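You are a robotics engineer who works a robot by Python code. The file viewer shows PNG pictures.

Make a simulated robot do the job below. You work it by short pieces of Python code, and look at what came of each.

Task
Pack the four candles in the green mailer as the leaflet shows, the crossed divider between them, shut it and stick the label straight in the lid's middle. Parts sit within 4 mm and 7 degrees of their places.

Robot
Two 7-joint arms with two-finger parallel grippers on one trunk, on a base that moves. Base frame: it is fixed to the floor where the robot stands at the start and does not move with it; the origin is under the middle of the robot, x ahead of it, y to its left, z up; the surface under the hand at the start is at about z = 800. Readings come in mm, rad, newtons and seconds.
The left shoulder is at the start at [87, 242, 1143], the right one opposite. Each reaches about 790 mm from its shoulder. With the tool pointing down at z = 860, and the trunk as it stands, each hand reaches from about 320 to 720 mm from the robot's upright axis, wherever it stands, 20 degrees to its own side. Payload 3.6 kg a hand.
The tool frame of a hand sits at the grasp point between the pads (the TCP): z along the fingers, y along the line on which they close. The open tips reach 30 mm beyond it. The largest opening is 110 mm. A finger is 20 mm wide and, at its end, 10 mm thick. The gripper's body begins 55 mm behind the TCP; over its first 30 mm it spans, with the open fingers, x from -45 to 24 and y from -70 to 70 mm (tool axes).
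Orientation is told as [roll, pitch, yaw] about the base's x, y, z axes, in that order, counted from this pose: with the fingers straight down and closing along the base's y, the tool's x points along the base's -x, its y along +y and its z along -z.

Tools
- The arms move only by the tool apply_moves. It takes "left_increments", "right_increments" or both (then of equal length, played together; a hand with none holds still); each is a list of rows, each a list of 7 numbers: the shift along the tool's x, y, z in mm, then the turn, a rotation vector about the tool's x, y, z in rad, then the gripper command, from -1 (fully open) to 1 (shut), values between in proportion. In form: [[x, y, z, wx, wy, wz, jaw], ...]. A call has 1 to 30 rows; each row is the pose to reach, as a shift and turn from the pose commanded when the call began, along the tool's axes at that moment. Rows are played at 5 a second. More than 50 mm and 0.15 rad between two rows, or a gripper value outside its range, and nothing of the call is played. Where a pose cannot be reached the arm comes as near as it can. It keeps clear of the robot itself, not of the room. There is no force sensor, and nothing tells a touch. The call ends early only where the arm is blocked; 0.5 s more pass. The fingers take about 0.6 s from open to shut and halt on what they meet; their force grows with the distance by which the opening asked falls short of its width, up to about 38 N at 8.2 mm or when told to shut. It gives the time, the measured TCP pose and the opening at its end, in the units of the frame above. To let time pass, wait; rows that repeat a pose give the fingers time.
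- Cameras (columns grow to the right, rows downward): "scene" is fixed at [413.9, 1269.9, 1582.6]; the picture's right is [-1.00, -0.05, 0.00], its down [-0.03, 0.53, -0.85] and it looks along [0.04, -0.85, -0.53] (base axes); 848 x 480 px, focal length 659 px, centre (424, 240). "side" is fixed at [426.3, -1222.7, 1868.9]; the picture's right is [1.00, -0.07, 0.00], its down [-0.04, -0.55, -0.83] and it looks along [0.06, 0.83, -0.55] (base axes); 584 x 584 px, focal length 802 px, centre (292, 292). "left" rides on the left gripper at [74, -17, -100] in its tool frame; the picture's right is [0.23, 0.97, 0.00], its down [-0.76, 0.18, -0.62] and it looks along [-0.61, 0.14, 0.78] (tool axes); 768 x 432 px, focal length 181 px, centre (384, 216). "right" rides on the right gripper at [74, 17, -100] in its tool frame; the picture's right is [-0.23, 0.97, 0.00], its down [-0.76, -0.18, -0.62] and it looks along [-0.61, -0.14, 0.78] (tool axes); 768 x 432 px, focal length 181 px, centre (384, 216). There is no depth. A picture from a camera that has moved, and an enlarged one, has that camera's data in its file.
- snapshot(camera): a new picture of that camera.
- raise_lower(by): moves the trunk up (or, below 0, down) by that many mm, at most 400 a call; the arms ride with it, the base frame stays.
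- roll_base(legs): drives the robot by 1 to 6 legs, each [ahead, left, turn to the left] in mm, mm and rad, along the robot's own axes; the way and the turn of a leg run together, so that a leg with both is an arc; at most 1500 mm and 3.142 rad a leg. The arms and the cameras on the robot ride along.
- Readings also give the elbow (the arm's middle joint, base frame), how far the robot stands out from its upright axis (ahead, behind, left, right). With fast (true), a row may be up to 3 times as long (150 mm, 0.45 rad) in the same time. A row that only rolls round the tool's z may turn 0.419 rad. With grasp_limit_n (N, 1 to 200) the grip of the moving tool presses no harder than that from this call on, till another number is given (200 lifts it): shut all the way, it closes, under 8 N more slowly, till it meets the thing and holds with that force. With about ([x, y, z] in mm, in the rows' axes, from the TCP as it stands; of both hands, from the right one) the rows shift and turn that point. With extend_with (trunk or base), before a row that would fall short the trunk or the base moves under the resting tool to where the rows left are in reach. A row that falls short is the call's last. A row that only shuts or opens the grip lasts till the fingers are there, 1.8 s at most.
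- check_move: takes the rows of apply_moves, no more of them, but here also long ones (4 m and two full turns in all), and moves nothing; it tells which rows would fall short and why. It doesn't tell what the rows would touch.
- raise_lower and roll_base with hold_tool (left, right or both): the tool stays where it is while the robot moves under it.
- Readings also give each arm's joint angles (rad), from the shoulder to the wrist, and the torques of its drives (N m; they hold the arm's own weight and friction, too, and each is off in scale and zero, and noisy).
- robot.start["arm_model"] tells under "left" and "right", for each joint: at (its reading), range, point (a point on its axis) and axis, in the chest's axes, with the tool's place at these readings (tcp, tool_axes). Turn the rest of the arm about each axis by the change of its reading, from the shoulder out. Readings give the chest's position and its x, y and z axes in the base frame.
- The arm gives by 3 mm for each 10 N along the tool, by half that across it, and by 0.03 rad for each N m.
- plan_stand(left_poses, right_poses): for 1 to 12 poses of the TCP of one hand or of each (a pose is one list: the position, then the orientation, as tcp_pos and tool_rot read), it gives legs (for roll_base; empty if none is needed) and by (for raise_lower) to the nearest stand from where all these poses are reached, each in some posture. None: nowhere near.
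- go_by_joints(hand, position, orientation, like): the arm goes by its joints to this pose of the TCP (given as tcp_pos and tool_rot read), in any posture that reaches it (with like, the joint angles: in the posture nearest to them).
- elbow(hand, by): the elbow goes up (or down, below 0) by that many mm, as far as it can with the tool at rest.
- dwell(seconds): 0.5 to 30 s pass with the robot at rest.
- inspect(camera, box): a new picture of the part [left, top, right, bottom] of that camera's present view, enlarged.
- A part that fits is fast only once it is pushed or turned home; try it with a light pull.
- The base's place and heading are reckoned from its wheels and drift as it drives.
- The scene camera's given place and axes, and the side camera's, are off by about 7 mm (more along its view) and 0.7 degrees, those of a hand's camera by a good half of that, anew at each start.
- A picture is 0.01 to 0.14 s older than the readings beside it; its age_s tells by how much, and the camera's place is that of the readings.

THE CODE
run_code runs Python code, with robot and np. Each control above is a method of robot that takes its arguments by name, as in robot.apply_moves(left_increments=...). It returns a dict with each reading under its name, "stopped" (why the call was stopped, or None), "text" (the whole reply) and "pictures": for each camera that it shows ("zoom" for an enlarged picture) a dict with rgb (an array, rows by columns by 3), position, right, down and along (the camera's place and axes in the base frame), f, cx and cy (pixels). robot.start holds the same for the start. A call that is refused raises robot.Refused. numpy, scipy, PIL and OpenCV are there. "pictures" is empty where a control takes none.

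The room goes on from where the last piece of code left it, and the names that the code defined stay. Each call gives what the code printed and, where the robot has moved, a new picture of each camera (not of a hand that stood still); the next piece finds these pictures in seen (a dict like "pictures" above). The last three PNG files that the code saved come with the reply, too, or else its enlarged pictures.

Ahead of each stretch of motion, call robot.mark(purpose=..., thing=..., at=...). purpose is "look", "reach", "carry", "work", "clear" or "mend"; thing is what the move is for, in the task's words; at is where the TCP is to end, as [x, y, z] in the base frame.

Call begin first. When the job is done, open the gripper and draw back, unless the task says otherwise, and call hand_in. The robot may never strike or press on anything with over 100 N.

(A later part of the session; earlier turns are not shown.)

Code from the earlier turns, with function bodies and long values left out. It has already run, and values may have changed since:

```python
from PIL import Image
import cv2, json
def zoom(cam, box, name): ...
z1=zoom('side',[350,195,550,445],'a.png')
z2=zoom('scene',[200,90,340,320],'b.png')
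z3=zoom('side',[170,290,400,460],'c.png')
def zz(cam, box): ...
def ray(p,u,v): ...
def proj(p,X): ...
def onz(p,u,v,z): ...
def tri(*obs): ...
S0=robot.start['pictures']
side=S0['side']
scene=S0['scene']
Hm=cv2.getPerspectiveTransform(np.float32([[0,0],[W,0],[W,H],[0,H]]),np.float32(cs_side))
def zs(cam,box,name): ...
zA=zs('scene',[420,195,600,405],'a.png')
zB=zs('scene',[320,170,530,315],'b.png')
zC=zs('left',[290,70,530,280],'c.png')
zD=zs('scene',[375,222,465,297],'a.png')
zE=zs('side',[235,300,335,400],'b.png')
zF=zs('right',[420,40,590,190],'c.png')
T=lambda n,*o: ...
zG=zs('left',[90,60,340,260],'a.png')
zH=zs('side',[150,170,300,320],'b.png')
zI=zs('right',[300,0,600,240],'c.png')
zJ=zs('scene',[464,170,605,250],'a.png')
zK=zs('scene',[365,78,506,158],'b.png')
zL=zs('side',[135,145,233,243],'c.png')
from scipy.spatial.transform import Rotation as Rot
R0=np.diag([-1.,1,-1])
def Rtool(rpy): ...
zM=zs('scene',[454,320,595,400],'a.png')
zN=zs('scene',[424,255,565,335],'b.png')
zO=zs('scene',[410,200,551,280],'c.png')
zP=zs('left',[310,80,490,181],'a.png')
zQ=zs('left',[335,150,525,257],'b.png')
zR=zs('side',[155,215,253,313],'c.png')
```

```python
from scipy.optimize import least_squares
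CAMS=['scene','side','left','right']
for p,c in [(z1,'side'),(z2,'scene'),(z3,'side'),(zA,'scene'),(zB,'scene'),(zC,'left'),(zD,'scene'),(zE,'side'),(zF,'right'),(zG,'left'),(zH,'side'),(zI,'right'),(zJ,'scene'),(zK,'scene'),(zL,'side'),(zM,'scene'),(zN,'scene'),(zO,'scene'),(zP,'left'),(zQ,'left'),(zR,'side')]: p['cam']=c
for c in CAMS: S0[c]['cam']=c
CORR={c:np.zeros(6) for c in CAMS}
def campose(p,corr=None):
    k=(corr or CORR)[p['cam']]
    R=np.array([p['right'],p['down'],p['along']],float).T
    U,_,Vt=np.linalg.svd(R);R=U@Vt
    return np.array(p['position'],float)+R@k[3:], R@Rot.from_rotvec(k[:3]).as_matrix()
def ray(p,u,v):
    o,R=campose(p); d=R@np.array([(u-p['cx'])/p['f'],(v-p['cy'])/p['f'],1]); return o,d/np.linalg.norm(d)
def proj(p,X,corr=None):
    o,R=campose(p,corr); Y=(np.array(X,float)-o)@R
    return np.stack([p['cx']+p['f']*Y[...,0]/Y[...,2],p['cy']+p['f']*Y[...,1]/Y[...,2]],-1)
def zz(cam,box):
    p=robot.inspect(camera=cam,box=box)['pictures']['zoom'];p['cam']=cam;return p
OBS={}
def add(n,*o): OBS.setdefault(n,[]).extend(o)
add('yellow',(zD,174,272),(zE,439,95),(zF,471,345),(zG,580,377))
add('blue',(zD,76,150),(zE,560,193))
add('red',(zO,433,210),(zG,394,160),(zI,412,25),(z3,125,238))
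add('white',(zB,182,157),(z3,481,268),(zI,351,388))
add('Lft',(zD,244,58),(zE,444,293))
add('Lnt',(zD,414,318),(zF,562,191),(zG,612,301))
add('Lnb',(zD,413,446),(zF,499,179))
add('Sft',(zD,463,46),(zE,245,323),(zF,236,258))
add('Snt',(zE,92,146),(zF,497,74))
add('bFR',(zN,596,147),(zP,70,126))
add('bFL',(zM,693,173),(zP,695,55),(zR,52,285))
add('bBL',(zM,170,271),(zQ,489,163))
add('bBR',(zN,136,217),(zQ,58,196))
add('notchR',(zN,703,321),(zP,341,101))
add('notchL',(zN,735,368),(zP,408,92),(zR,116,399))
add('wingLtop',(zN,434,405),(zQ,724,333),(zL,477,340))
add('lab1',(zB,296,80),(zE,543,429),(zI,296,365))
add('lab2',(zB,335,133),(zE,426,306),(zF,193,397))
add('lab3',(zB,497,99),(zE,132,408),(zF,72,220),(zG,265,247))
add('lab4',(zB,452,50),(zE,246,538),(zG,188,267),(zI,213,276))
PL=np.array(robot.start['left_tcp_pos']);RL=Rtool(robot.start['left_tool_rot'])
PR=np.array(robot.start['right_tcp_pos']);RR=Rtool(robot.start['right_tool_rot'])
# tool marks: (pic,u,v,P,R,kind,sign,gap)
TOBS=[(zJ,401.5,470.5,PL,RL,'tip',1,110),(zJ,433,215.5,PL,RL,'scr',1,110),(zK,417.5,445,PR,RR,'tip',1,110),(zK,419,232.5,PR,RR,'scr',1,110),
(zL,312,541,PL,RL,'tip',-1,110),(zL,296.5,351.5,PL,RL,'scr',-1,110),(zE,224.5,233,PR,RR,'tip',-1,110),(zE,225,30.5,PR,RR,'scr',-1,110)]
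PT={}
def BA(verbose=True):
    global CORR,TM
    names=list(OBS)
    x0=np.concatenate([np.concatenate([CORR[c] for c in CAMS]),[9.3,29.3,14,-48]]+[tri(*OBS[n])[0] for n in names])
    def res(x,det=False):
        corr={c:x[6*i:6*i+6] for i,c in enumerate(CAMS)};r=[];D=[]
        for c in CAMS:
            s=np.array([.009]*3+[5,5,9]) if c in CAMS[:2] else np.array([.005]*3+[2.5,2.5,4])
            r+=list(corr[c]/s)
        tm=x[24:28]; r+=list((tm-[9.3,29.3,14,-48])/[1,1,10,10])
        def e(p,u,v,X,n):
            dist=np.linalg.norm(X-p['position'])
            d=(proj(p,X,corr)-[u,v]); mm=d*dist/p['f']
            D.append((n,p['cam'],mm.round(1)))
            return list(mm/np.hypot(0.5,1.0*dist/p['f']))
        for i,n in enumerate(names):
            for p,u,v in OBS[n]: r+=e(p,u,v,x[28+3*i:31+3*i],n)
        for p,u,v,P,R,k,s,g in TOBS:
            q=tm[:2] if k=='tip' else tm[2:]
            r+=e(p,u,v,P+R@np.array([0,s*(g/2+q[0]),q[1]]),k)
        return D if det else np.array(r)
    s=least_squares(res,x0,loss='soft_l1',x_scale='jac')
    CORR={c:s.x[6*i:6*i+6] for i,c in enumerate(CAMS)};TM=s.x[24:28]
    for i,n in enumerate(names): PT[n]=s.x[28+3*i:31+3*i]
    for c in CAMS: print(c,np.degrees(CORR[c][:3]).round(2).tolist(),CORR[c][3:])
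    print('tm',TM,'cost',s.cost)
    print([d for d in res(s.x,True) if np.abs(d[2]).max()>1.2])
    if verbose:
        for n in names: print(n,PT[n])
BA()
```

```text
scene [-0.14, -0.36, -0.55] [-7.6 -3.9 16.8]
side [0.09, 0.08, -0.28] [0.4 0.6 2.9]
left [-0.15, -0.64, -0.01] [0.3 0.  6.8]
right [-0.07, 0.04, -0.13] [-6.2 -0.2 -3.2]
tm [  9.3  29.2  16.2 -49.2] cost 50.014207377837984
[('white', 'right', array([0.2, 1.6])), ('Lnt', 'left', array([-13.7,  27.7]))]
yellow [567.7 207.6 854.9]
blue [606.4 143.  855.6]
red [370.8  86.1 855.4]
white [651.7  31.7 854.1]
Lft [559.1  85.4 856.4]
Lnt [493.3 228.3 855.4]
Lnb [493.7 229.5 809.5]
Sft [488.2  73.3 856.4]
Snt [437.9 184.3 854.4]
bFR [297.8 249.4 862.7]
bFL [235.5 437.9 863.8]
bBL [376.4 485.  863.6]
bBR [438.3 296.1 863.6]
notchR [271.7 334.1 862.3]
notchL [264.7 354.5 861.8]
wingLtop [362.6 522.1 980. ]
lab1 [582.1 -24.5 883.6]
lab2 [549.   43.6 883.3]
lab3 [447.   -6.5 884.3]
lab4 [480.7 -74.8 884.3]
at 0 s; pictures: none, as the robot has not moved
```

```python
OBS['Lnt']=OBS['Lnt'][:2]
add('wingRtop',(zO,192,150))
del OBS['wingRtop']
BA()
def boxframe():
    global BC,BY,BV,BU,RB
    c=np.array([PT[k] for k in('bFR','bFL','bBL','bBR')])
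    BC=c.mean(0);u=(c[1]-c[0]+c[2]-c[3]);v=(c[3]-c[0]+c[2]-c[1])
    BY=(np.arctan2(-u[0],u[1])*2+np.arctan2(v[1],v[0]))/3
    RB=Rot.from_euler('z',BY).as_matrix();BV=RB[:,0];BU=RB[:,1]
    print('box',BC,np.degrees(BY),np.linalg.norm(u)/2,np.linalg.norm(v)/2)
boxframe()
def toB(X): return (np.array(X,float)-[BC[0],BC[1],0])@RB
def frB(x): return np.array(x,float)@RB.T+[BC[0],BC[1],0]
def onB(p,u,v,axis,val):
    o,d=ray(p,u,v);o=toB(o);d=d@RB
    return o+d*(val-o[axis])/d[axis]
for n in PT: print(n,toB(PT[n]))
print('bottom BL',onB(zM,160,440,1,99),'bottom FL',onB(zM,663,344,1,99))
print('floor FR inner',onB(zN,578,318,0,-71), onB(zN,578,318,1,-88))
print('inner top',onB(zN,591,164,2,863.5),onB(zM,666,158,2,863.5),onB(zP,99,139,2,863.5),onB(zP,662,74,2,863.5))
for n,o in dict(wingRtop=(zO,191,151),wingRroot=(zO,240,184),foldR=(zO,244,165),tuckR=(zO,250,70),tuckRtop=(zO,262,33),tuckL=(zO,447,372),foldL=(zN,362,195),wingLroot=(zN,366,222),wingLtop=(zN,429,405),wingLlow=(zM,236,188),hingeL=(zM,158,240),hingeR=(zN,142,232)).items():
    print(n,onB(*o,0,74.3),onB(*o,0,76))
print(onB(zM,162,180,1,86),onB(zN,352,400,1,86),onB(zN,362,230,1,86),onB(zN,148,200,1,-86),onB(zO,241,200,1,-86))
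print('floor',[onB(zQ,*o,2,806) for o in ((440,100),(93,129))])
```

```text
scene [-0.16, -0.38, -0.51] [-7.3 -4.4 16.5]
side [0.09, 0.1, -0.3] [0.  0.5 2.5]
left [-0.07, -0.66, -0.02] [0.6 0.3 7.3]
right [-0.07, 0.01, -0.11] [-6.1 -0.2 -3. ]
tm [  9.3  29.3  16.4 -49.3] cost 15.580113673873804
[('white', 'right', array([0.2, 1.7]))]
yellow [567.8 207.6 854.8]
blue [606.6 143.  855.6]
red [370.9  86.2 855.2]
white [651.9  31.7 854.1]
Lft [559.2  85.3 856.3]
Lnt [493.5 228.  855.7]
Lnb [494.  229.5 809.4]
Sft [488.4  73.4 856.3]
Snt [438.1 184.3 854.3]
bFR [297.9 249.6 862.7]
bFL [235.6 438.  863.6]
bBL [376.4 484.9 863.4]
bBR [438.4 296.3 863.5]
notchR [271.8 334.3 862.2]
notchL [264.8 354.7 861.6]
wingLtop [362.7 522.  979.9]
lab1 [582.2 -24.5 883.5]
lab2 [549.1  43.6 883.2]
lab3 [447.1  -6.4 884.1]
lab4 [480.8 -74.7 884.1]
box [337.1 367.2 863.3] 18.28975329802452 198.52944093424833 148.23734804830286
yellow [ 169.  -224.   854.8]
blue [ 185.5 -297.5  855.6]
red [ -56.1 -277.4  855.2]
white [ 193.6 -417.4  854.1]
Lft [ 122.5 -337.3  856.3]
Lnt [ 104.9 -181.2  855.7]
Lnb [ 105.7 -180.   809.4]
Sft [  51.4 -326.5  856.3]
Snt [  38.6 -205.4  854.3]
bFR [-74.1 -99.4 862.7]
bFL [-74.1  99.1 863.6]
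bBL [ 74.3  99.4 863.4]
bBR [ 73.9 -99.1 863.5]
notchR [-72.3 -10.8 862.2]
notchL [-72.6  10.8 861.6]
wingLtop [ 72.9 139.  979.9]
lab1 [ 109.8 -448.8  883.5]
lab2 [  99.8 -373.8  883.2]
lab3 [ -12.7 -389.3  884.1]
lab4 [  -2.2 -464.7  884.1]
bottom BL [ 73.5  99.  801.7] bottom FL [-73.2  99.  801.3]
floor FR inner [-71.  -91.9 801.8] [-69.2 -88.  805.2]
inner top [-69.1 -90.  863.5] [-69.6  91.6 863.5] [-69.4 -91.  863.5] [-70.2  89.9 863.5]
wingRtop [  74.3 -136.4  980.6] [  76.  -130.7  984.2]
wingRroot [ 74.3 -87.8 998.1] [  76.   -82.4 1001.6]
foldR [  74.3  -84.6 1006.2] [  76.   -79.2 1009.6]
tuckR [  74.3  -81.7 1038.3] [  76.   -76.4 1041.5]
tuckRtop [  74.3  -72.1 1055.2] [  76.   -66.8 1058.3]
tuckL [  74.3   81.  1045.6] [  76.    85.4 1048.8]
foldL [  74.3   86.9 1004.5] [  76.    91.2 1007.9]
wingLroot [ 74.3  90.7 999.1] [  76.    95.  1002.5]
wingLtop [ 74.3 138.9 980.2] [ 76.  142.9 983.8]
wingLlow [ 74.3 139.3 926.5] [ 76.  143.3 930.4]
hingeL [ 74.3  90.  865.7] [ 76.   94.4 870. ]
hingeR [ 74.3 -90.7 863.8] [ 76.  -85.3 868.1]
[ 72.7  86.  882.6] [ 73.   86.  939.5] [ 73.4  86.  993. ] [ 74.2 -86.  879. ] [ 74.4 -86.  993.9]
floor [array([ 70.7,  91.2, 806. ]), array([ 70.7, -89. , 806. ])]
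at 0 s; pictures: none, as the robot has not moved
```

```python
def leafcrop(x0,y0,x1,y1,k,n=6):
    c=cv2.perspectiveTransform(np.float32([[[(x0+x1)/2,(y0+y1)/2]]]),Hm)[0,0]
    acc=0
    for i in range(n):
        bx=int(c[0])-45-i;by=int(c[1])-45-(i*2)%5
        p=zz('side',[bx,by,bx+97,by+97])
        kk=p['f']/side['f']
        A=np.array([[kk,0,p['cx']-kk*side['cx']],[0,kk,p['cy']-kk*side['cy']],[0,0,1]])
        B=np.array([[1/k,0,x0],[0,1/k,y0],[0,0,1]])
        acc=acc+cv2.warpPerspective(p['rgb'],A@Hm@B,(int((x1-x0)*k),int((y1-y0)*k)),flags=cv2.INTER_CUBIC|cv2.WARP_INVERSE_MAP).astype(float)
    return (acc/n).astype(np.uint8)
Image.fromarray(leafcrop(80,640,460,1090,3)).save('a.png')
Image.fromarray(leafcrop(1550,260,1870,620,3.5)).save('b.png')
Image.fromarray(leafcrop(1070,260,1390,620,3.5)).save('c.png')
```

```text
at 0 s; pictures: a.png, b.png, c.png
```

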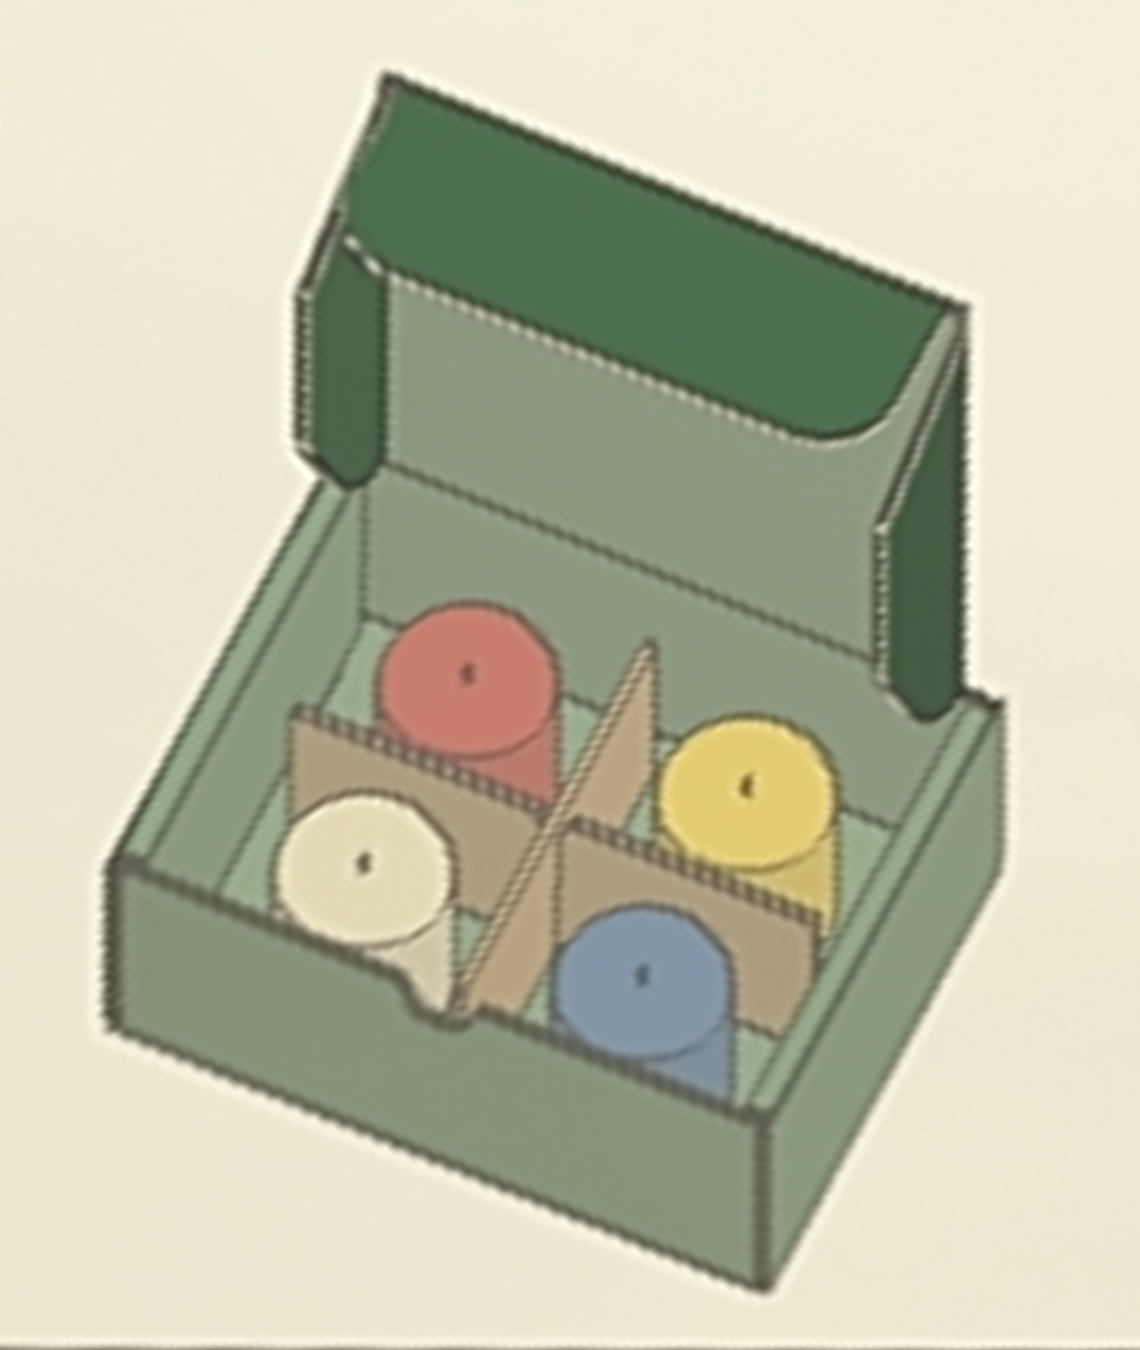

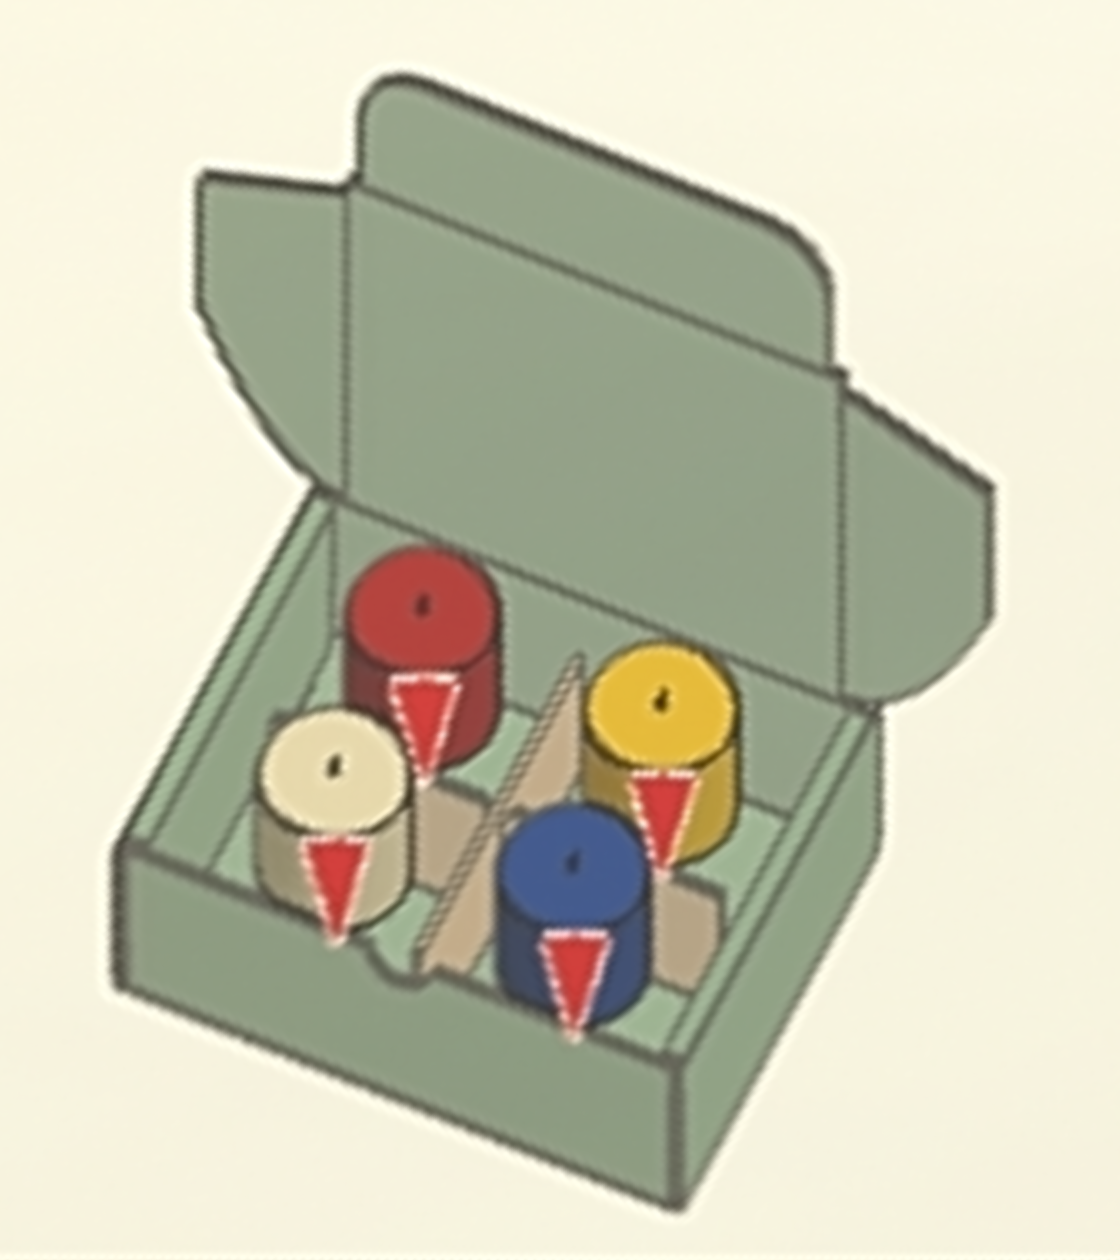

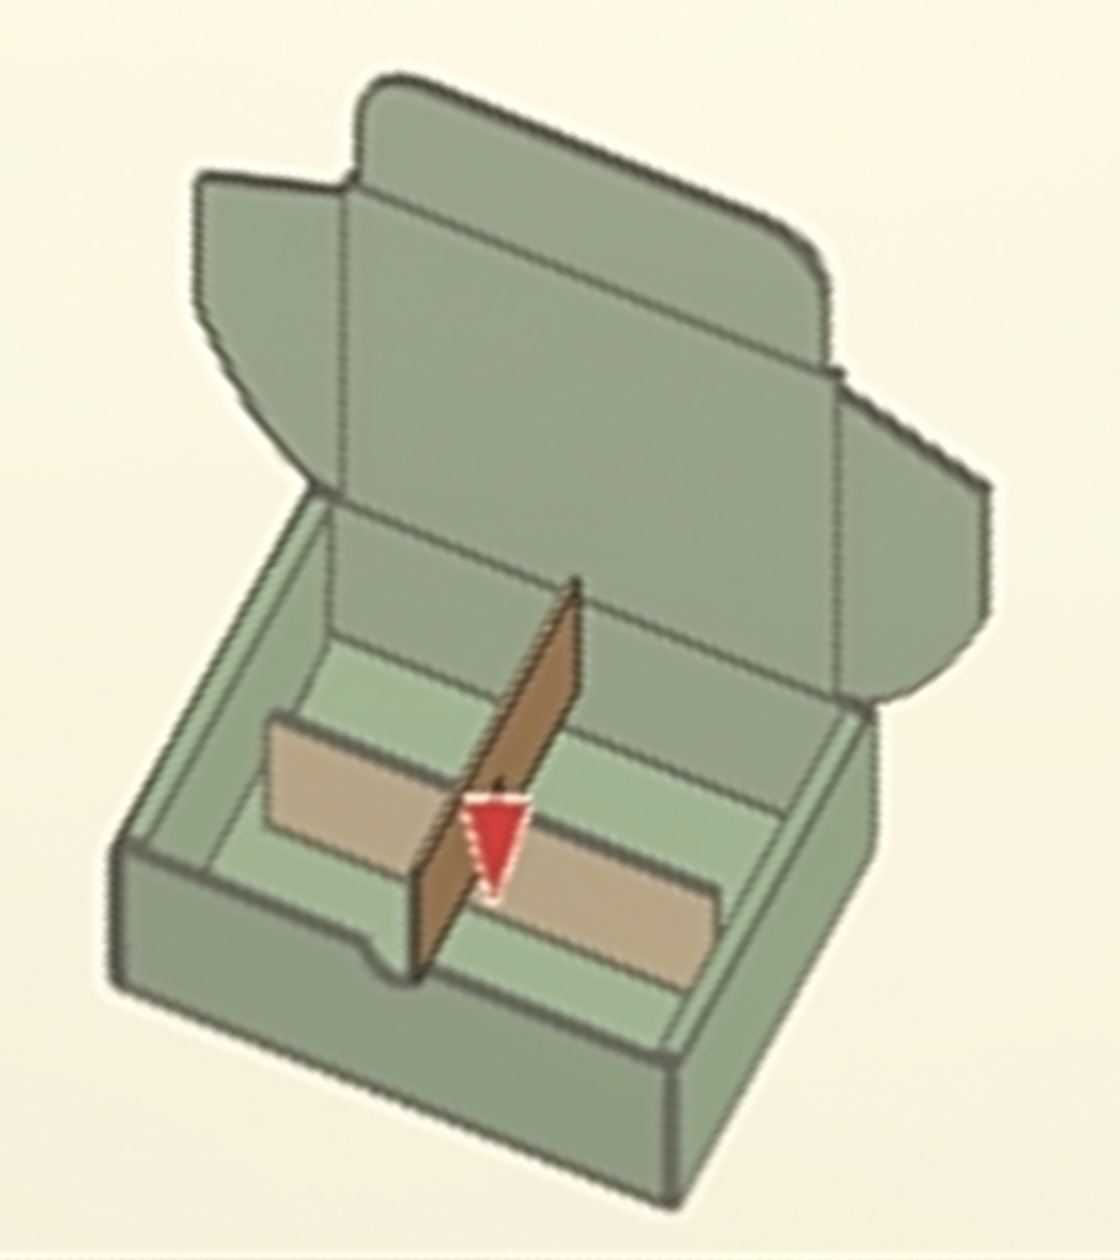

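```python
print('table edge',[onB(scene,*o,2,801.5) for o in ((450,157),(520,262),(600,372),(620,412),(560,445),(400,475))])
print('leg',onB(scene,592,465,2,720),onB(side,168,495,2,0))
print('leaflet',[toB(tri(a,b)[0]) for a,b in (((z1,227,29),(z2,324,205)),((z1,509,269),(z2,321,22)),((z1,69,294),(z2,535,434)))])
print('tray',[onB(*o,2,815) for o in ((zB,243,455),(zB,104,176),(zN,604,93),(z3,192,472))])
print('disp',[onB(*o,2,883) for o in ((z3,254,365),(z3,180,278),(z3,378,317),(z3,307,237))],onB(zE,498,473,2,882),onB(zE,345,311,2,882))
# gripper body in left tool frame
def toT(X,P,R): return (X-P)@R
def onT(p,u,v,P,R,axis,val):
    o,d=ray(p,u,v);o=(o-P)@R;d=d@R
    return o+d*(val-o[axis])/d[axis]
Lp=S0['left']
print('rail',[onT(Lp,*o,PL,RL,0,20) for o in ((160,297),(578,340),(215,234),(535,280))])
print('rail end',[onT(zJ,*o,PL,RL,1,yy) for o in ((340,87),(532,87),(526,162),(336,156)) for yy in (60,70)])
print('rail end',[onT(zL,*o,PL,RL,1,yy) for o in ((228,262),(363,262),(363,311),(231,313)) for yy in (-60,-70)])
print('side box',[onT(zL,*o,PL,RL,1,yy) for o in ((428,140),(428,248)) for yy in (-20,-30)])
print('cam',[onT(zL,*o,PL,RL,1,-25) for o in ((6,117),(65,170),(50,75))])
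print('wrist',[onT(zL,*o,PL,RL,1,0) for o in ((190,55),(390,45))])
AM=robot.start['arm_model']
def fk(h,q,chest=None):
    m=AM[h];R=np.eye(3);t=np.zeros(3);pts=[];axs=[]
    for i in range(7):
        p=np.array(m['point'][i]);a=np.array(m['axis'][i]);a=a/np.linalg.norm(a)
        pts.append(R@p+t);axs.append(R@a)
        Ri=Rot.from_rotvec(a*(q[i]-m['at'][i])).as_matrix()
        t=t+R@(p-Ri@p);R=R@Ri
    P=R@np.array(m['tcp'])+t;Rt=R@np.array(m['tool_axes']).T
    if chest is not None:
        cp,cR=chest
        return cR@P+cp,cR@Rt,np.array(pts)@cR.T+cp,np.array(axs)@cR.T
    return P,Rt,np.array(pts),np.array(axs)
def chest(r): return np.array(r['chest position']),np.array(r['chest axes']).T
for h in('left','right'):
    f=fk(h,robot.start[h+'_joint angles'],chest(robot.start));print(f[0],f[1].round(2),f[2])
```

```text
table edge [array([-133.8, -765.9,  801.5]), array([-128.7, -237.4,  801.5]), array([-136.4,  102.6,  801.5]), array([-124.7,  191.2,  801.5]), array([ -6.5, 227.3, 801.5]), array([234.2, 219.7, 801.5])]
leg [-77.2 215.  720. ] [-113.8  176.7    0. ]
leaflet [array([ 434.8, -209. , 1063.8]), array([ 436. , -629.8, 1064.4]), array([ 285.8, -212.2,  804.4])]
tray [array([ 206.1, -147.6,  815. ]), array([ 240.2, -472.1,  815. ]), array([-117.7, -188.3,  815. ]), array([ -81.5, -508.4,  815. ])]
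disp [array([ -25.2, -488.8,  883. ]), array([ -42.3, -374.7,  883. ]), array([  79.7, -473. ,  883. ]), array([  67. , -363.5,  883. ])] [  87.3 -462.6  882. ] [  73.4 -364.5  882. ]
rail [array([ 20. , -57. , -74.2]), array([ 20. ,  57.6, -74.3]), array([ 20. , -58.9, -54.2]), array([ 20. ,  57.5, -53.5])]
rail end [array([-23.9,  60. , -77.5]), array([-24.9,  70. , -82.6]), array([ 21.9,  60. , -79. ]), array([ 20.3,  70. , -84.2]), array([ 22.6,  60. , -58.5]), array([ 21. ,  70. , -63.9]), array([-23.4,  60. , -58.6]), array([-24.4,  70. , -64. ])]
rail end [array([ 22. , -60. , -78.6]), array([ 21.1, -70. , -83.5]), array([-24. , -60. , -77.4]), array([-24.6, -70. , -82.2]), array([-22.9, -60. , -58.7]), array([-23.5, -70. , -63.7]), array([ 22.4, -60. , -59.2]), array([ 21.5, -70. , -64.2])]
side box [array([ -46.9,  -20. , -104.1]), array([ -47.3,  -30. , -108.7]), array([-44.8, -20. , -62.7]), array([-45.2, -30. , -67.6])]
cam [array([  96.7,  -25. , -118.5]), array([ 78.5, -25. , -98.2]), array([  80.3,  -25. , -133.7])]
wrist [array([  34.6,    0. , -129.1]), array([ -34.7,    0. , -131.2])]
[ 308.7  336.7 1060.4] [[-1. -0. -0.]
 [-0.  1.  0.]
 [ 0.  0. -1.]] [[  87.6  173.4 1143.9]
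 [  87.6  241.4 1143.9]
 [  96.   334.6 1141.5]
 [ 141.4  550.1 1149.1]
 [ 209.5  493.6 1188.1]
 [ 308.8  336.7 1250.4]
 [ 308.8  336.7 1195.4]]
[ 475.   -26.  1048.9] [[-1. -0.  0.]
 [-0.  1. -0.]
 [-0. -0. -1.]] [[  87.6 -174.  1144. ]
 [  87.6 -242.  1143.9]
 [ 173.9 -267.9 1169.1]
 [ 383.5 -300.5 1228.7]
 [ 431.3 -216.9 1237.3]
 [ 474.6  -25.9 1238.9]
 [ 474.7  -25.9 1183.9]]
at 0 s; pictures: none, as the robot has not moved
```

```python
def Rz(a): return Rot.from_euler('z',a,degrees=True).as_matrix()
def Ry(a): return Rot.from_euler('y',a,degrees=True).as_matrix()
def Rx(a): return Rot.from_euler('x',a,degrees=True).as_matrix()
def down(yaw=0,tilt=0): return Rz(yaw)@Ry(-tilt)@R0   # tilt>0: fingers lean away from camera side
def ori(z,x):
    z=np.array(z,float);z/=np.linalg.norm(z);x=np.array(x,float);x-=z*(x@z);x/=np.linalg.norm(x)
    return np.array([x,np.cross(z,x),z]).T
def ik(h,P,R,ch,q0,it=150):
    q=np.array(q0,float);lim=np.array(AM[h]['range'])
    for _ in range(it):
        p,r,pts,ax=fk(h,q,ch)
        e=np.r_[(P-p)/300,Rot.from_matrix(R@r.T).as_rotvec()]
        if np.linalg.norm(e)<1e-3: break
        J=np.r_[np.cross(ax,p-pts).T/300,ax.T]
        mid=lim.mean(1);half=(lim[:,1]-lim[:,0])/2
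        w=1/(1+30*np.abs((q-mid)/half)**12)
        dq=w*(J.T@np.linalg.solve((J*w)@J.T+0.003*np.eye(6),e))
        dq*=min(1,0.25/np.abs(dq).max())
        q=np.clip(q+dq,lim[:,0],lim[:,1])
    return q,np.linalg.norm(e)*300,pts
def chestB(v,u,hd=0,dz=0):
    cp,cR=chest(robot.start);return Rz(hd)@cp+[v,u,dz],Rz(hd)@cR
def trace(h,seq,ch,P0,Rr0,q0):
    q=q0;P,R=P0,Rr0
    for n,P1,R1 in seq:
        P1=np.array(P1,float);rv=Rot.from_matrix(R1@R.T).as_rotvec();worst=0
        for s in np.linspace(0,1,9)[1:]:
            q,e,pts=ik(h,P+(P1-P)*s,Rot.from_rotvec(rv*s).as_matrix()@R,ch,q,40);worst=max(worst,e)
        print('  ',n,'err %.0f worst %.0f'%(e,worst),q.round(2).tolist(),'elbow',pts[3].round())
        P,R=P1,R1
for us in(-120,):
    ch=chestB(-435,us)
    for h,seq in (('right',[('long pick',(114,-259,862),down(96)),('long place',(0,0,858),down(90)),('short pick',(47,-290,862),down(96)),
        ('hand',(-40,-190,1020),ori((0,1,0),(-1,0,0))),('white',(194,-417,860),down(0,12)),('wh place',(-33,42,855),down(0,12)),('red place',(33,42,855),down(0,12)),
        ('wing',(73,-130,985),down(90,45)),('wing2',(30,-70,985),down(-25,45)),('label',(95,-470,884),ori((-.13,1,0),(-1,0,0))),('label place',(45,-50,884),ori((0,1,0),(-1,0,0)))]),
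        ('left',[('hand',(-80,-120,1020),ori((0,-1,0),(-1,0,0))),('place',(-22,0,860),down(0)),('wing',(73,130,985),down(-90,45)),('wing2',(30,70,985),down(25,45))])):
        q0=np.array(robot.start[h+'_joint angles']);P0,Rr0,_,_=fk(h,q0,ch);print(h,P0)
        trace(h,seq,ch,P0,Rr0,q0)
```

```text
right [  40.  -146.  1048.9]
   long pick err 0 worst 0 [1.37, 0.47, -1.29, 1.49, 1.89, -2.01, -0.05] elbow [ -75. -478. 1043.]
   long place err 0 worst 0 [1.42, -0.16, -1.48, 1.32, 1.86, -1.98, 0.53] elbow [ -61. -283. 1045.]
   short pick err 0 worst 0 [1.33, 0.68, -1.31, 1.84, 1.91, -2.01, 0.1] elbow [-107. -535. 1042.]
   hand err 0 worst 0 [0.77, 0.95, -0.84, 2.17, 2.58, -0.71, 0.47] elbow [-222. -603.  988.]
   white err 0 worst 0 [1.7, 0.71, -1.8, 1.29, 1.85, -1.33, 1.0] elbow [ -94. -545. 1122.]
   wh place err 0 worst 0 [1.69, -0.32, -1.85, 1.39, 1.82, -1.6, 2.25] elbow [ -61. -238. 1116.]
   red place err 0 worst 0 [1.64, -0.33, -1.79, 1.13, 1.81, -1.6, 1.99] elbow [ -64. -235. 1103.]
   wing err 0 worst 0 [1.66, 0.6, -1.52, 1.74, 2.16, -1.03, -0.3] elbow [ -74. -514. 1120.]
   wing2 err 0 worst 0 [2.15, -0.21, -1.96, 1.74, 1.96, -1.95, 3.0] elbow [ -67. -271. 1249.]
   label err 92 worst 92 [1.24, 0.5, 0.19, 0.03, 2.86, -2.86, 1.03] elbow [ -98. -515. 1033.]
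   label place err 141 worst 141 [1.26, -0.31, -0.62, 0.03, 2.83, -1.89, -0.05] elbow [ -79. -252. 1026.]
left [-126.3  216.7 1060.4]
   hand err 0 worst 0 [0.22, -0.4, 0.02, 2.3, 2.14, -2.34, 1.59] elbow [-309.    0.  858.]
   place err 0 worst 0 [0.92, 0.47, -0.93, 2.06, 2.11, -2.71, 2.36] elbow [-140.  241.  941.]
   wing err 0 worst 0 [0.84, 0.49, -0.01, 1.68, 2.61, -2.72, 0.21] elbow [-157.  268.  943.]
   wing2 err 0 worst 0 [0.51, -0.22, -0.34, 2.38, 0.45, -2.69, 1.4] elbow [-227.   44.  865.]
at 0 s; pictures: none, as the robot has not moved
```

```python
ST={}
def upd(r):
    global LAST
    LAST=r
    for h in('left','right'):
        if h+'_tcp_pos' in r: ST[h]=dict(P=np.array(r[h+'_tcp_pos'],float),R=Rtool(r[h+'_tool_rot']),gap=r[h+'_finger_gap'],q=np.array(r[h+'_joint angles']),tau=np.array(r[h+'_joint torques']))
    for c,p in r.get('pictures',{}).items():
        if c in CAMS: p['cam']=c
    return r
upd(robot.start)
tgt=frB([-435,-120,0]);d=Rz(-np.degrees(BY)/2)[:2,:2]@tgt[:2]
print(tgt,d)
robot.mark(purpose='reach',thing='long divider strip',at=[float(x) for x in ST['right']['P']])
r=upd(robot.roll_base(legs=[[float(d[0]),float(d[1]),float(BY)]],hold_tool='right'))
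print(r['text'])
```

```text
[-38.3 116.8   0. ] [-19.3 121.4]
time: 3.3
left_tcp_pos: [150.3, 532.7, 1058.5]
left_tool_rot: [-0.002, 0.002, 0.317]
left_finger_gap: 110.1
left_joint angles: [1.473, 1.477, -0.81, 2.435, 2.861, -2.431, 1.941]
left_joint torques: [5.82, 1.74, 4.4, -1.73, 0.08, -0.09, 0.06]
left_elbow: [-72.9, 682.6, 1149.2]
right_tcp_pos: [472.6, -27.8, 1047.4]
right_tool_rot: [-0.003, 0.0, 0.001]
right_finger_gap: 110.1
right_joint angles: [2.14, 1.091, -1.717, 2.011, 2.505, -2.061, 1.93]
right_joint torques: [11.52, -4.74, 8.12, -0.25, 0.03, 0.04, 0.14]
right_elbow: [351.2, -287.1, 1203.5]
trunk travel left (down, up): [-259.0, 504.0]
robot x, y, heading: [-39.0, 119.6, 0.315]
stands out: [496.0, 302.0, 618.0, 574.0]
chest position: [24.7, 137.8, 1145.4]
chest axes: [[0.9338, 0.3051, -0.1868], [-0.3106, 0.9506, 0.0003], [0.1777, 0.0577, 0.9824]]
at 3 s; pictures: scene, left, side
```

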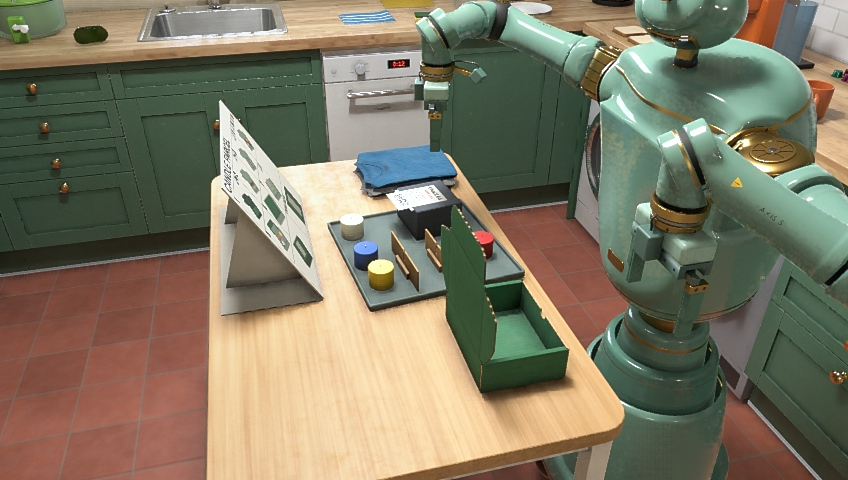

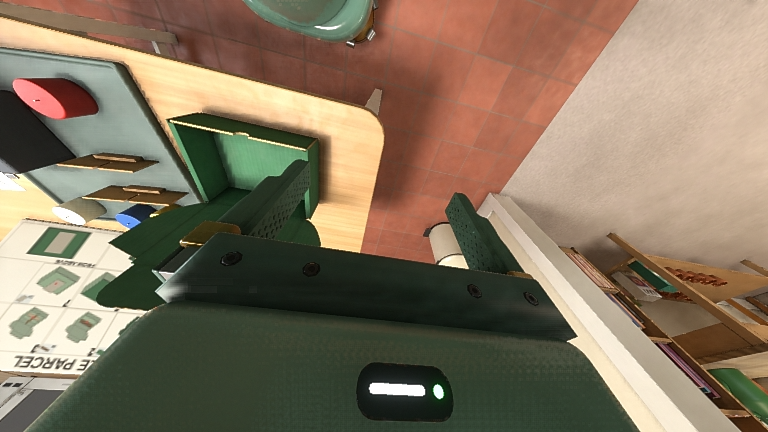

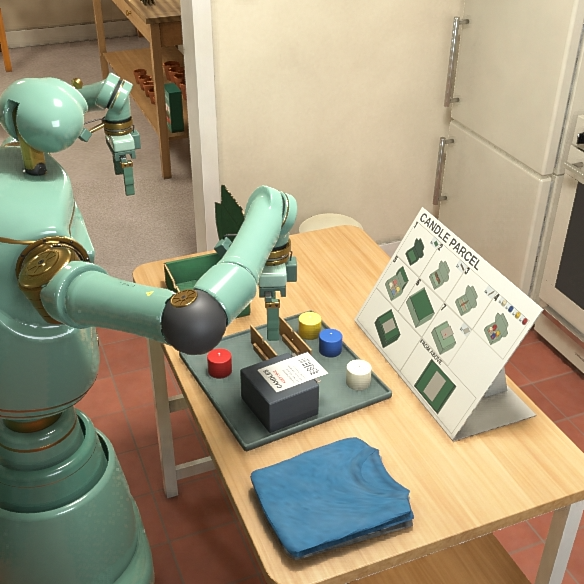

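```python
JAW={'left':-1.,'right':-1.}
def g2j(g): return float(np.clip(1-g/55.,-1,1))
def rv(R): return Rot.from_matrix(R).as_rotvec()
def W(x,R=None,g=None,v=None):
    "waypoint in box frame"
    return (frB(x),None if R is None else RB@R,g,v)
def plan(h,wps,vmax=42.,wmax=0.135,blend=25.,start=None):
    P,R=start or (ST[h]['P'],ST[h]['R']);j=JAW[h]
    Ps=[P];Rs=[R];Js=[j];Ts=[0]
    for x,Rn,g,v in wps:
        Rn=R if Rn is None else Rn;jn=j if g is None else g2j(g);x=np.array(x,float)
        d=np.linalg.norm(x-P);w=rv(Rn@R.T);a=np.linalg.norm(w)
        t=max(d/(v or vmax),a/wmax,abs(jn-j)/0.6,1e-3);n=max(2,int(t*20))
        for s in np.linspace(0,1,n+1)[1:]:
            Ps.append(P+(x-P)*s);Rs.append(Rot.from_rotvec(w*s).as_matrix()@R);Js.append(j+(jn-j)*s);Ts.append(Ts[-1]+t/n)
        P,R,j=x,Rn,jn
    Ts=np.array(Ts);Q=Rot.from_matrix(np.array(Rs)).as_quat()
    for i in range(1,len(Q)):
        if Q[i]@Q[i-1]<0:Q[i]*=-1
    return Ts,np.c_[np.array(Ps),Q,Js]
def sample(pl,n,sm=1.2):
    Ts,D=pl;T=Ts[-1];k=T/max(n-sm,0.5);out=[]
    for i in range(1,n+1):
        tt=(i-np.linspace(0,sm,9))*k
        d=np.array([np.interp(tt,Ts,D[:,c]).mean() for c in range(8)]) if i<n else D[-1]
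        out.append((d[:3],Rot.from_quat(d[3:7]).as_matrix(),float(d[7])))
    return out
def torows(h,poses,start=None):
    P,R=start or (ST[h]['P'],ST[h]['R'])
    return [[float(a) for a in np.r_[R.T@(p-P),rv(R.T@r),np.clip(j,-1,1)]] for p,r,j in poses]
def show(r=None):
    r=r or LAST
    for h in ST:
        Rb=RB.T@ST[h]['R']
        print(h,'B',toB(ST[h]['P']),'z',Rb[:,2].round(3).tolist(),'x',Rb[:,0].round(3).tolist(),'gap',ST[h]['gap'],'q',ST[h]['q'].round(2).tolist(),'elb',toB(r[h+'_elbow']).round())
    print('t',r['time'],'stopped',r['stopped'])
def go(left=None,right=None,check=False,hold=0,quiet=False,sm=1.2,base=None,vmax=42.,wmax=0.135,**kw):
    base=base or {}
    pl={h:plan(h,w,vmax,wmax,start=base.get(h)) for h,w in(('left',left),('right',right)) if w}
    n=int(np.ceil(max(p[0][-1] for p in pl.values())+sm))
    poses={h:sample(p,n,sm) for h,p in pl.items()}
    for h in poses: poses[h]+= [poses[h][-1]]*hold
    n+=hold
    if check:
        idx=np.unique(np.linspace(0,n-1,min(n,30)).round().astype(int))
        r=robot.check_move(**{h+'_increments':torows(h,[poses[h][i] for i in idx],base.get(h)) for h in poses})
        print(n,'rows:',r['text']);return r
    k=int(np.ceil(n/30));st={h:base.get(h) or (ST[h]['P'],ST[h]['R']) for h in poses}
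    for c in np.array_split(np.arange(n),k):
        r=upd(robot.apply_moves(**{h+'_increments':torows(h,[poses[h][i] for i in c],st[h]) for h in poses},**kw))
        for h in poses: JAW[h]=poses[h][c[-1]][2];st[h]=poses[h][c[-1]][:2];CMD[h]=st[h]
        if r['stopped']: print(r['text']);break
    extra=[l for l in r['text'].split('\n') if not any(l.startswith(a) for a in('time','left_','right_','trunk tr','robot x','stands','chest'))]
    if extra: print(extra)
    if not quiet: show(r)
    return r
CMD={}
def mark(p,t,x): robot.mark(purpose=p,thing=t,at=[round(float(a),1) for a in frB(x)])
Lc=(toB(PT['Lft'])+toB(PT['Lnt']))/2;dl=toB(PT['Lnt'])-toB(PT['Lft']);Lyaw=np.degrees(np.arctan2(dl[1],dl[0]));print(Lc,Lyaw)
wp=[W([Lc[0]-10,Lc[1]-15,960],down(Lyaw-10),40),W([Lc[0],Lc[1],912],down(Lyaw),26)]
go(right=wp,check=True)
mark('reach','long divider strip',[Lc[0],Lc[1],912])
go(right=wp)
```

```text
[ 113.7 -259.3  856. ] 96.43711302267859
17 rows: every row is in reach
["right joints allow a turn about the tool's z of: [3.665, -3.316]"]
left B [-125.4  216.1 1058.4] z [-0.002, -0.002, -1.0] x [-1.0, 0.002, 0.002] gap 110.1 q [1.48, 1.48, -0.81, 2.44, 2.87, -2.44, 1.95] elb [-295.  429. 1147.]
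right B [ 114.3 -258.4  913.4] z [0.003, 0.001, -1.0] x [0.109, -0.994, -0.001] gap 25.7 q [1.5, 0.48, -1.31, 1.52, 2.05, -2.09, 0.02] elb [ -68. -485. 1077.]
t 7.8 stopped None
at 8 s; pictures: scene, right, side
```

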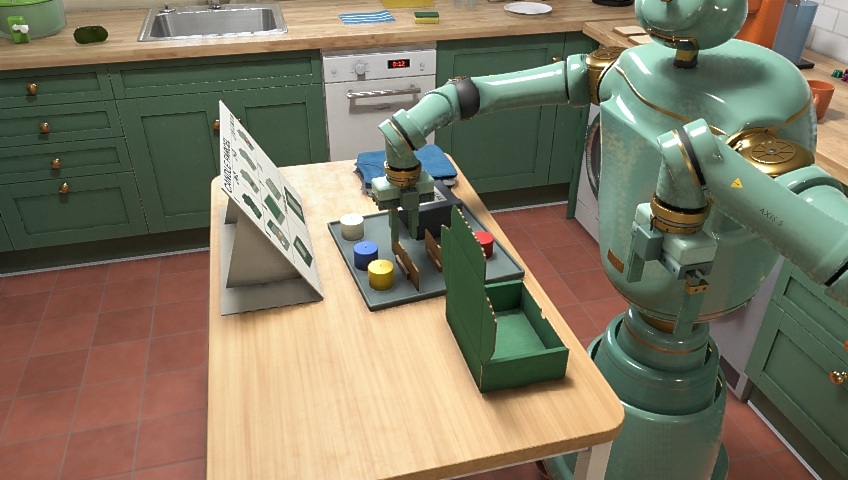

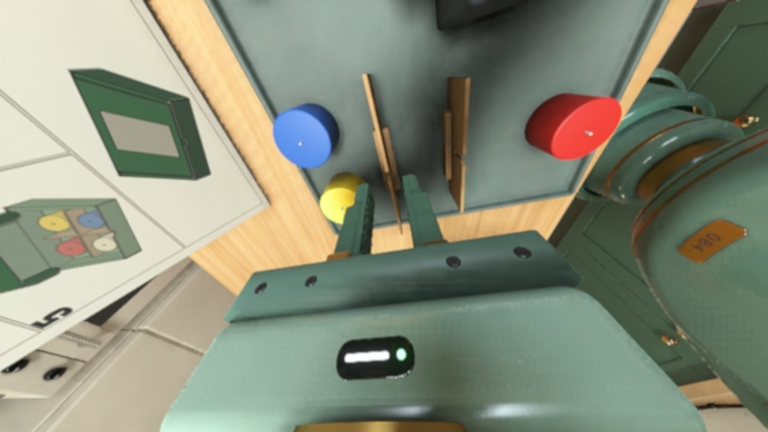

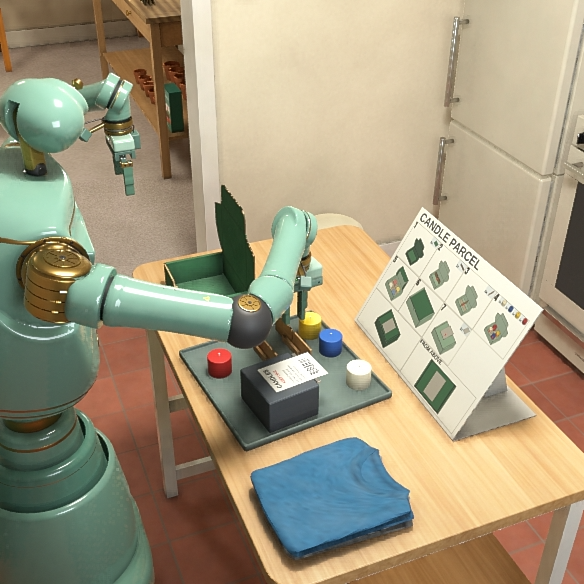

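```python
def zs(cam,box,name):
    p=zz(cam,box); Image.fromarray(p['rgb']).save(name); p['ep']=1; p['ST']={h:dict(ST[h]) for h in ST}; return p
y1=zs('right',[255,62,575,242],'a.png')
y2=zs('scene',[335,190,476,270],'b.png')
y3=zs('left',[0,60,330,246],'c.png')
for n in('Lft','Lnt','Sft','Snt','blue','yellow','red'): print(n,proj(y1,PT[n]),proj(y3,PT[n]))
for n in('bFR','bFL','bBL','notchR','notchL','white'): print(n,proj(y3,PT[n]))
print([proj(y2,ST['right']['P']+ST['right']['R']@[-10,y,30]) for y in(-23,-13,13,23)])
print([proj(y1,ST['right']['P']+ST['right']['R']@[10,y,30]) for y in(-23,-13,13,23)])
```

```text
Lft [267.6  23.9] [192.1 316.4]
Lnt [357.3 408.3] [390.4 333.4]
Sft [515.5  33.7] [133.6 240.4]
Snt [497.3 356.4] [312.8 257.4]
blue [113.6 193. ] [295.7 378.8]
yellow [212.5 352.1] [374.8 378.7]
red [811.5 165. ] [78.1 91.2]
bFR [382.1 133.5]
bFL [710.2 205.5]
bBL [718.1 369. ]
notchR [537.6 169.8]
notchL [573.5 176.8]
white [153.7 362. ]
[array([359.5, 323.1]), array([388.6, 317.3]), array([463.5, 302.5]), array([492.1, 296.9])]
[array([253.6, 295.5]), array([281.7, 289.6]), array([357.3, 273.5]), array([387.5, 267.1])]
at 8 s; pictures: a.png, b.png, c.png
```

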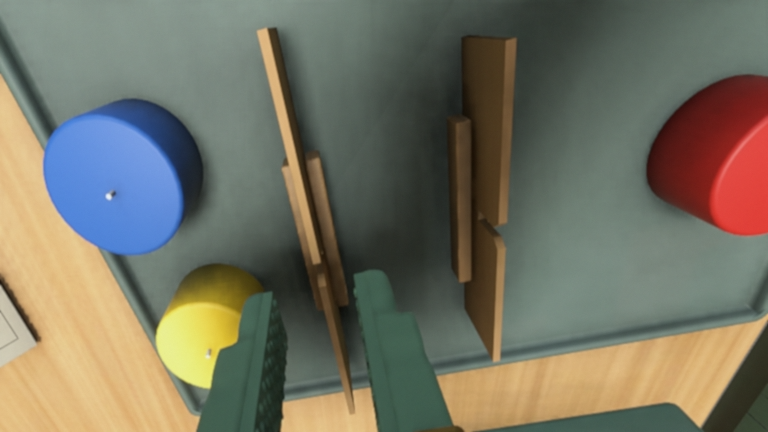

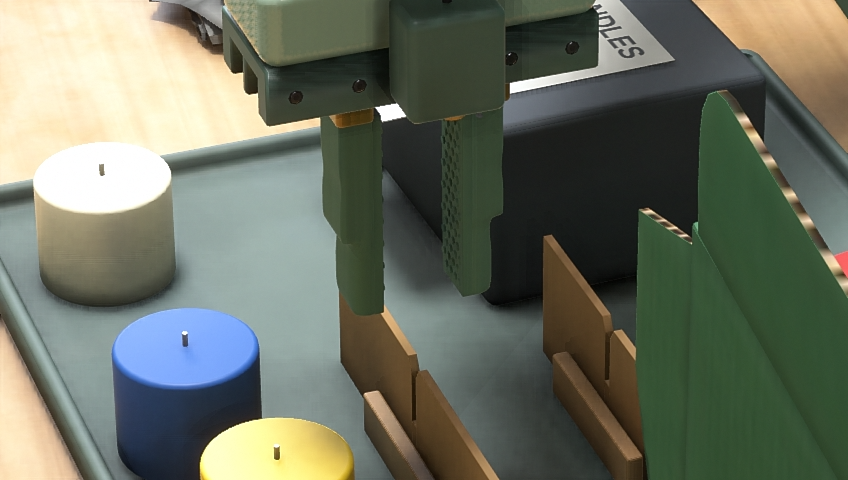

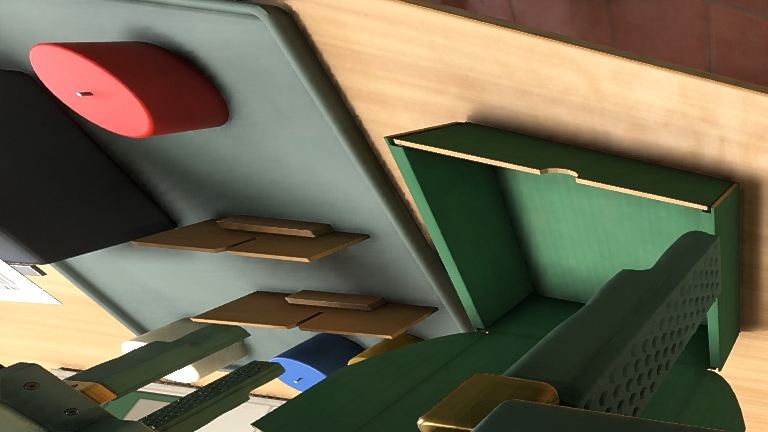

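```python
y4=zs('right',[240,150,560,330],'a.png')
y5=zs('left',[210,140,560,337],'b.png')
y6=zs('scene',[620,245,761,345],'c.png')
print(ST)
```

```text
{'left': {'P': array([ 150.2,  533. , 1058.4]), 'R': array([[-1. , -0.3, -0. ],
       [-0.3,  1. , -0. ],
       [ 0. , -0. , -1. ]]), 'gap': 110.1, 'q': array([ 1.5,  1.5, -0.8,  2.4,  2.9, -2.4,  1.9]), 'tau': array([ 5.4,  2.3,  4.5, -1.7,  0. ,  0. ,  0. ])}, 'right': {'P': array([526.7, 157.7, 913.4]), 'R': array([[ 0.4, -0.9,  0. ],
       [-0.9, -0.4,  0. ],
       [-0. , -0. , -1. ]]), 'gap': 25.7, 'q': array([ 1.5,  0.5, -1.3,  1.5,  2. , -2.1,  0. ]), 'tau': array([16.6, -0.4,  7.9,  2.5,  0. , -0.1,  0.1])}}
at 8 s; pictures: a.png, b.png, c.png
```

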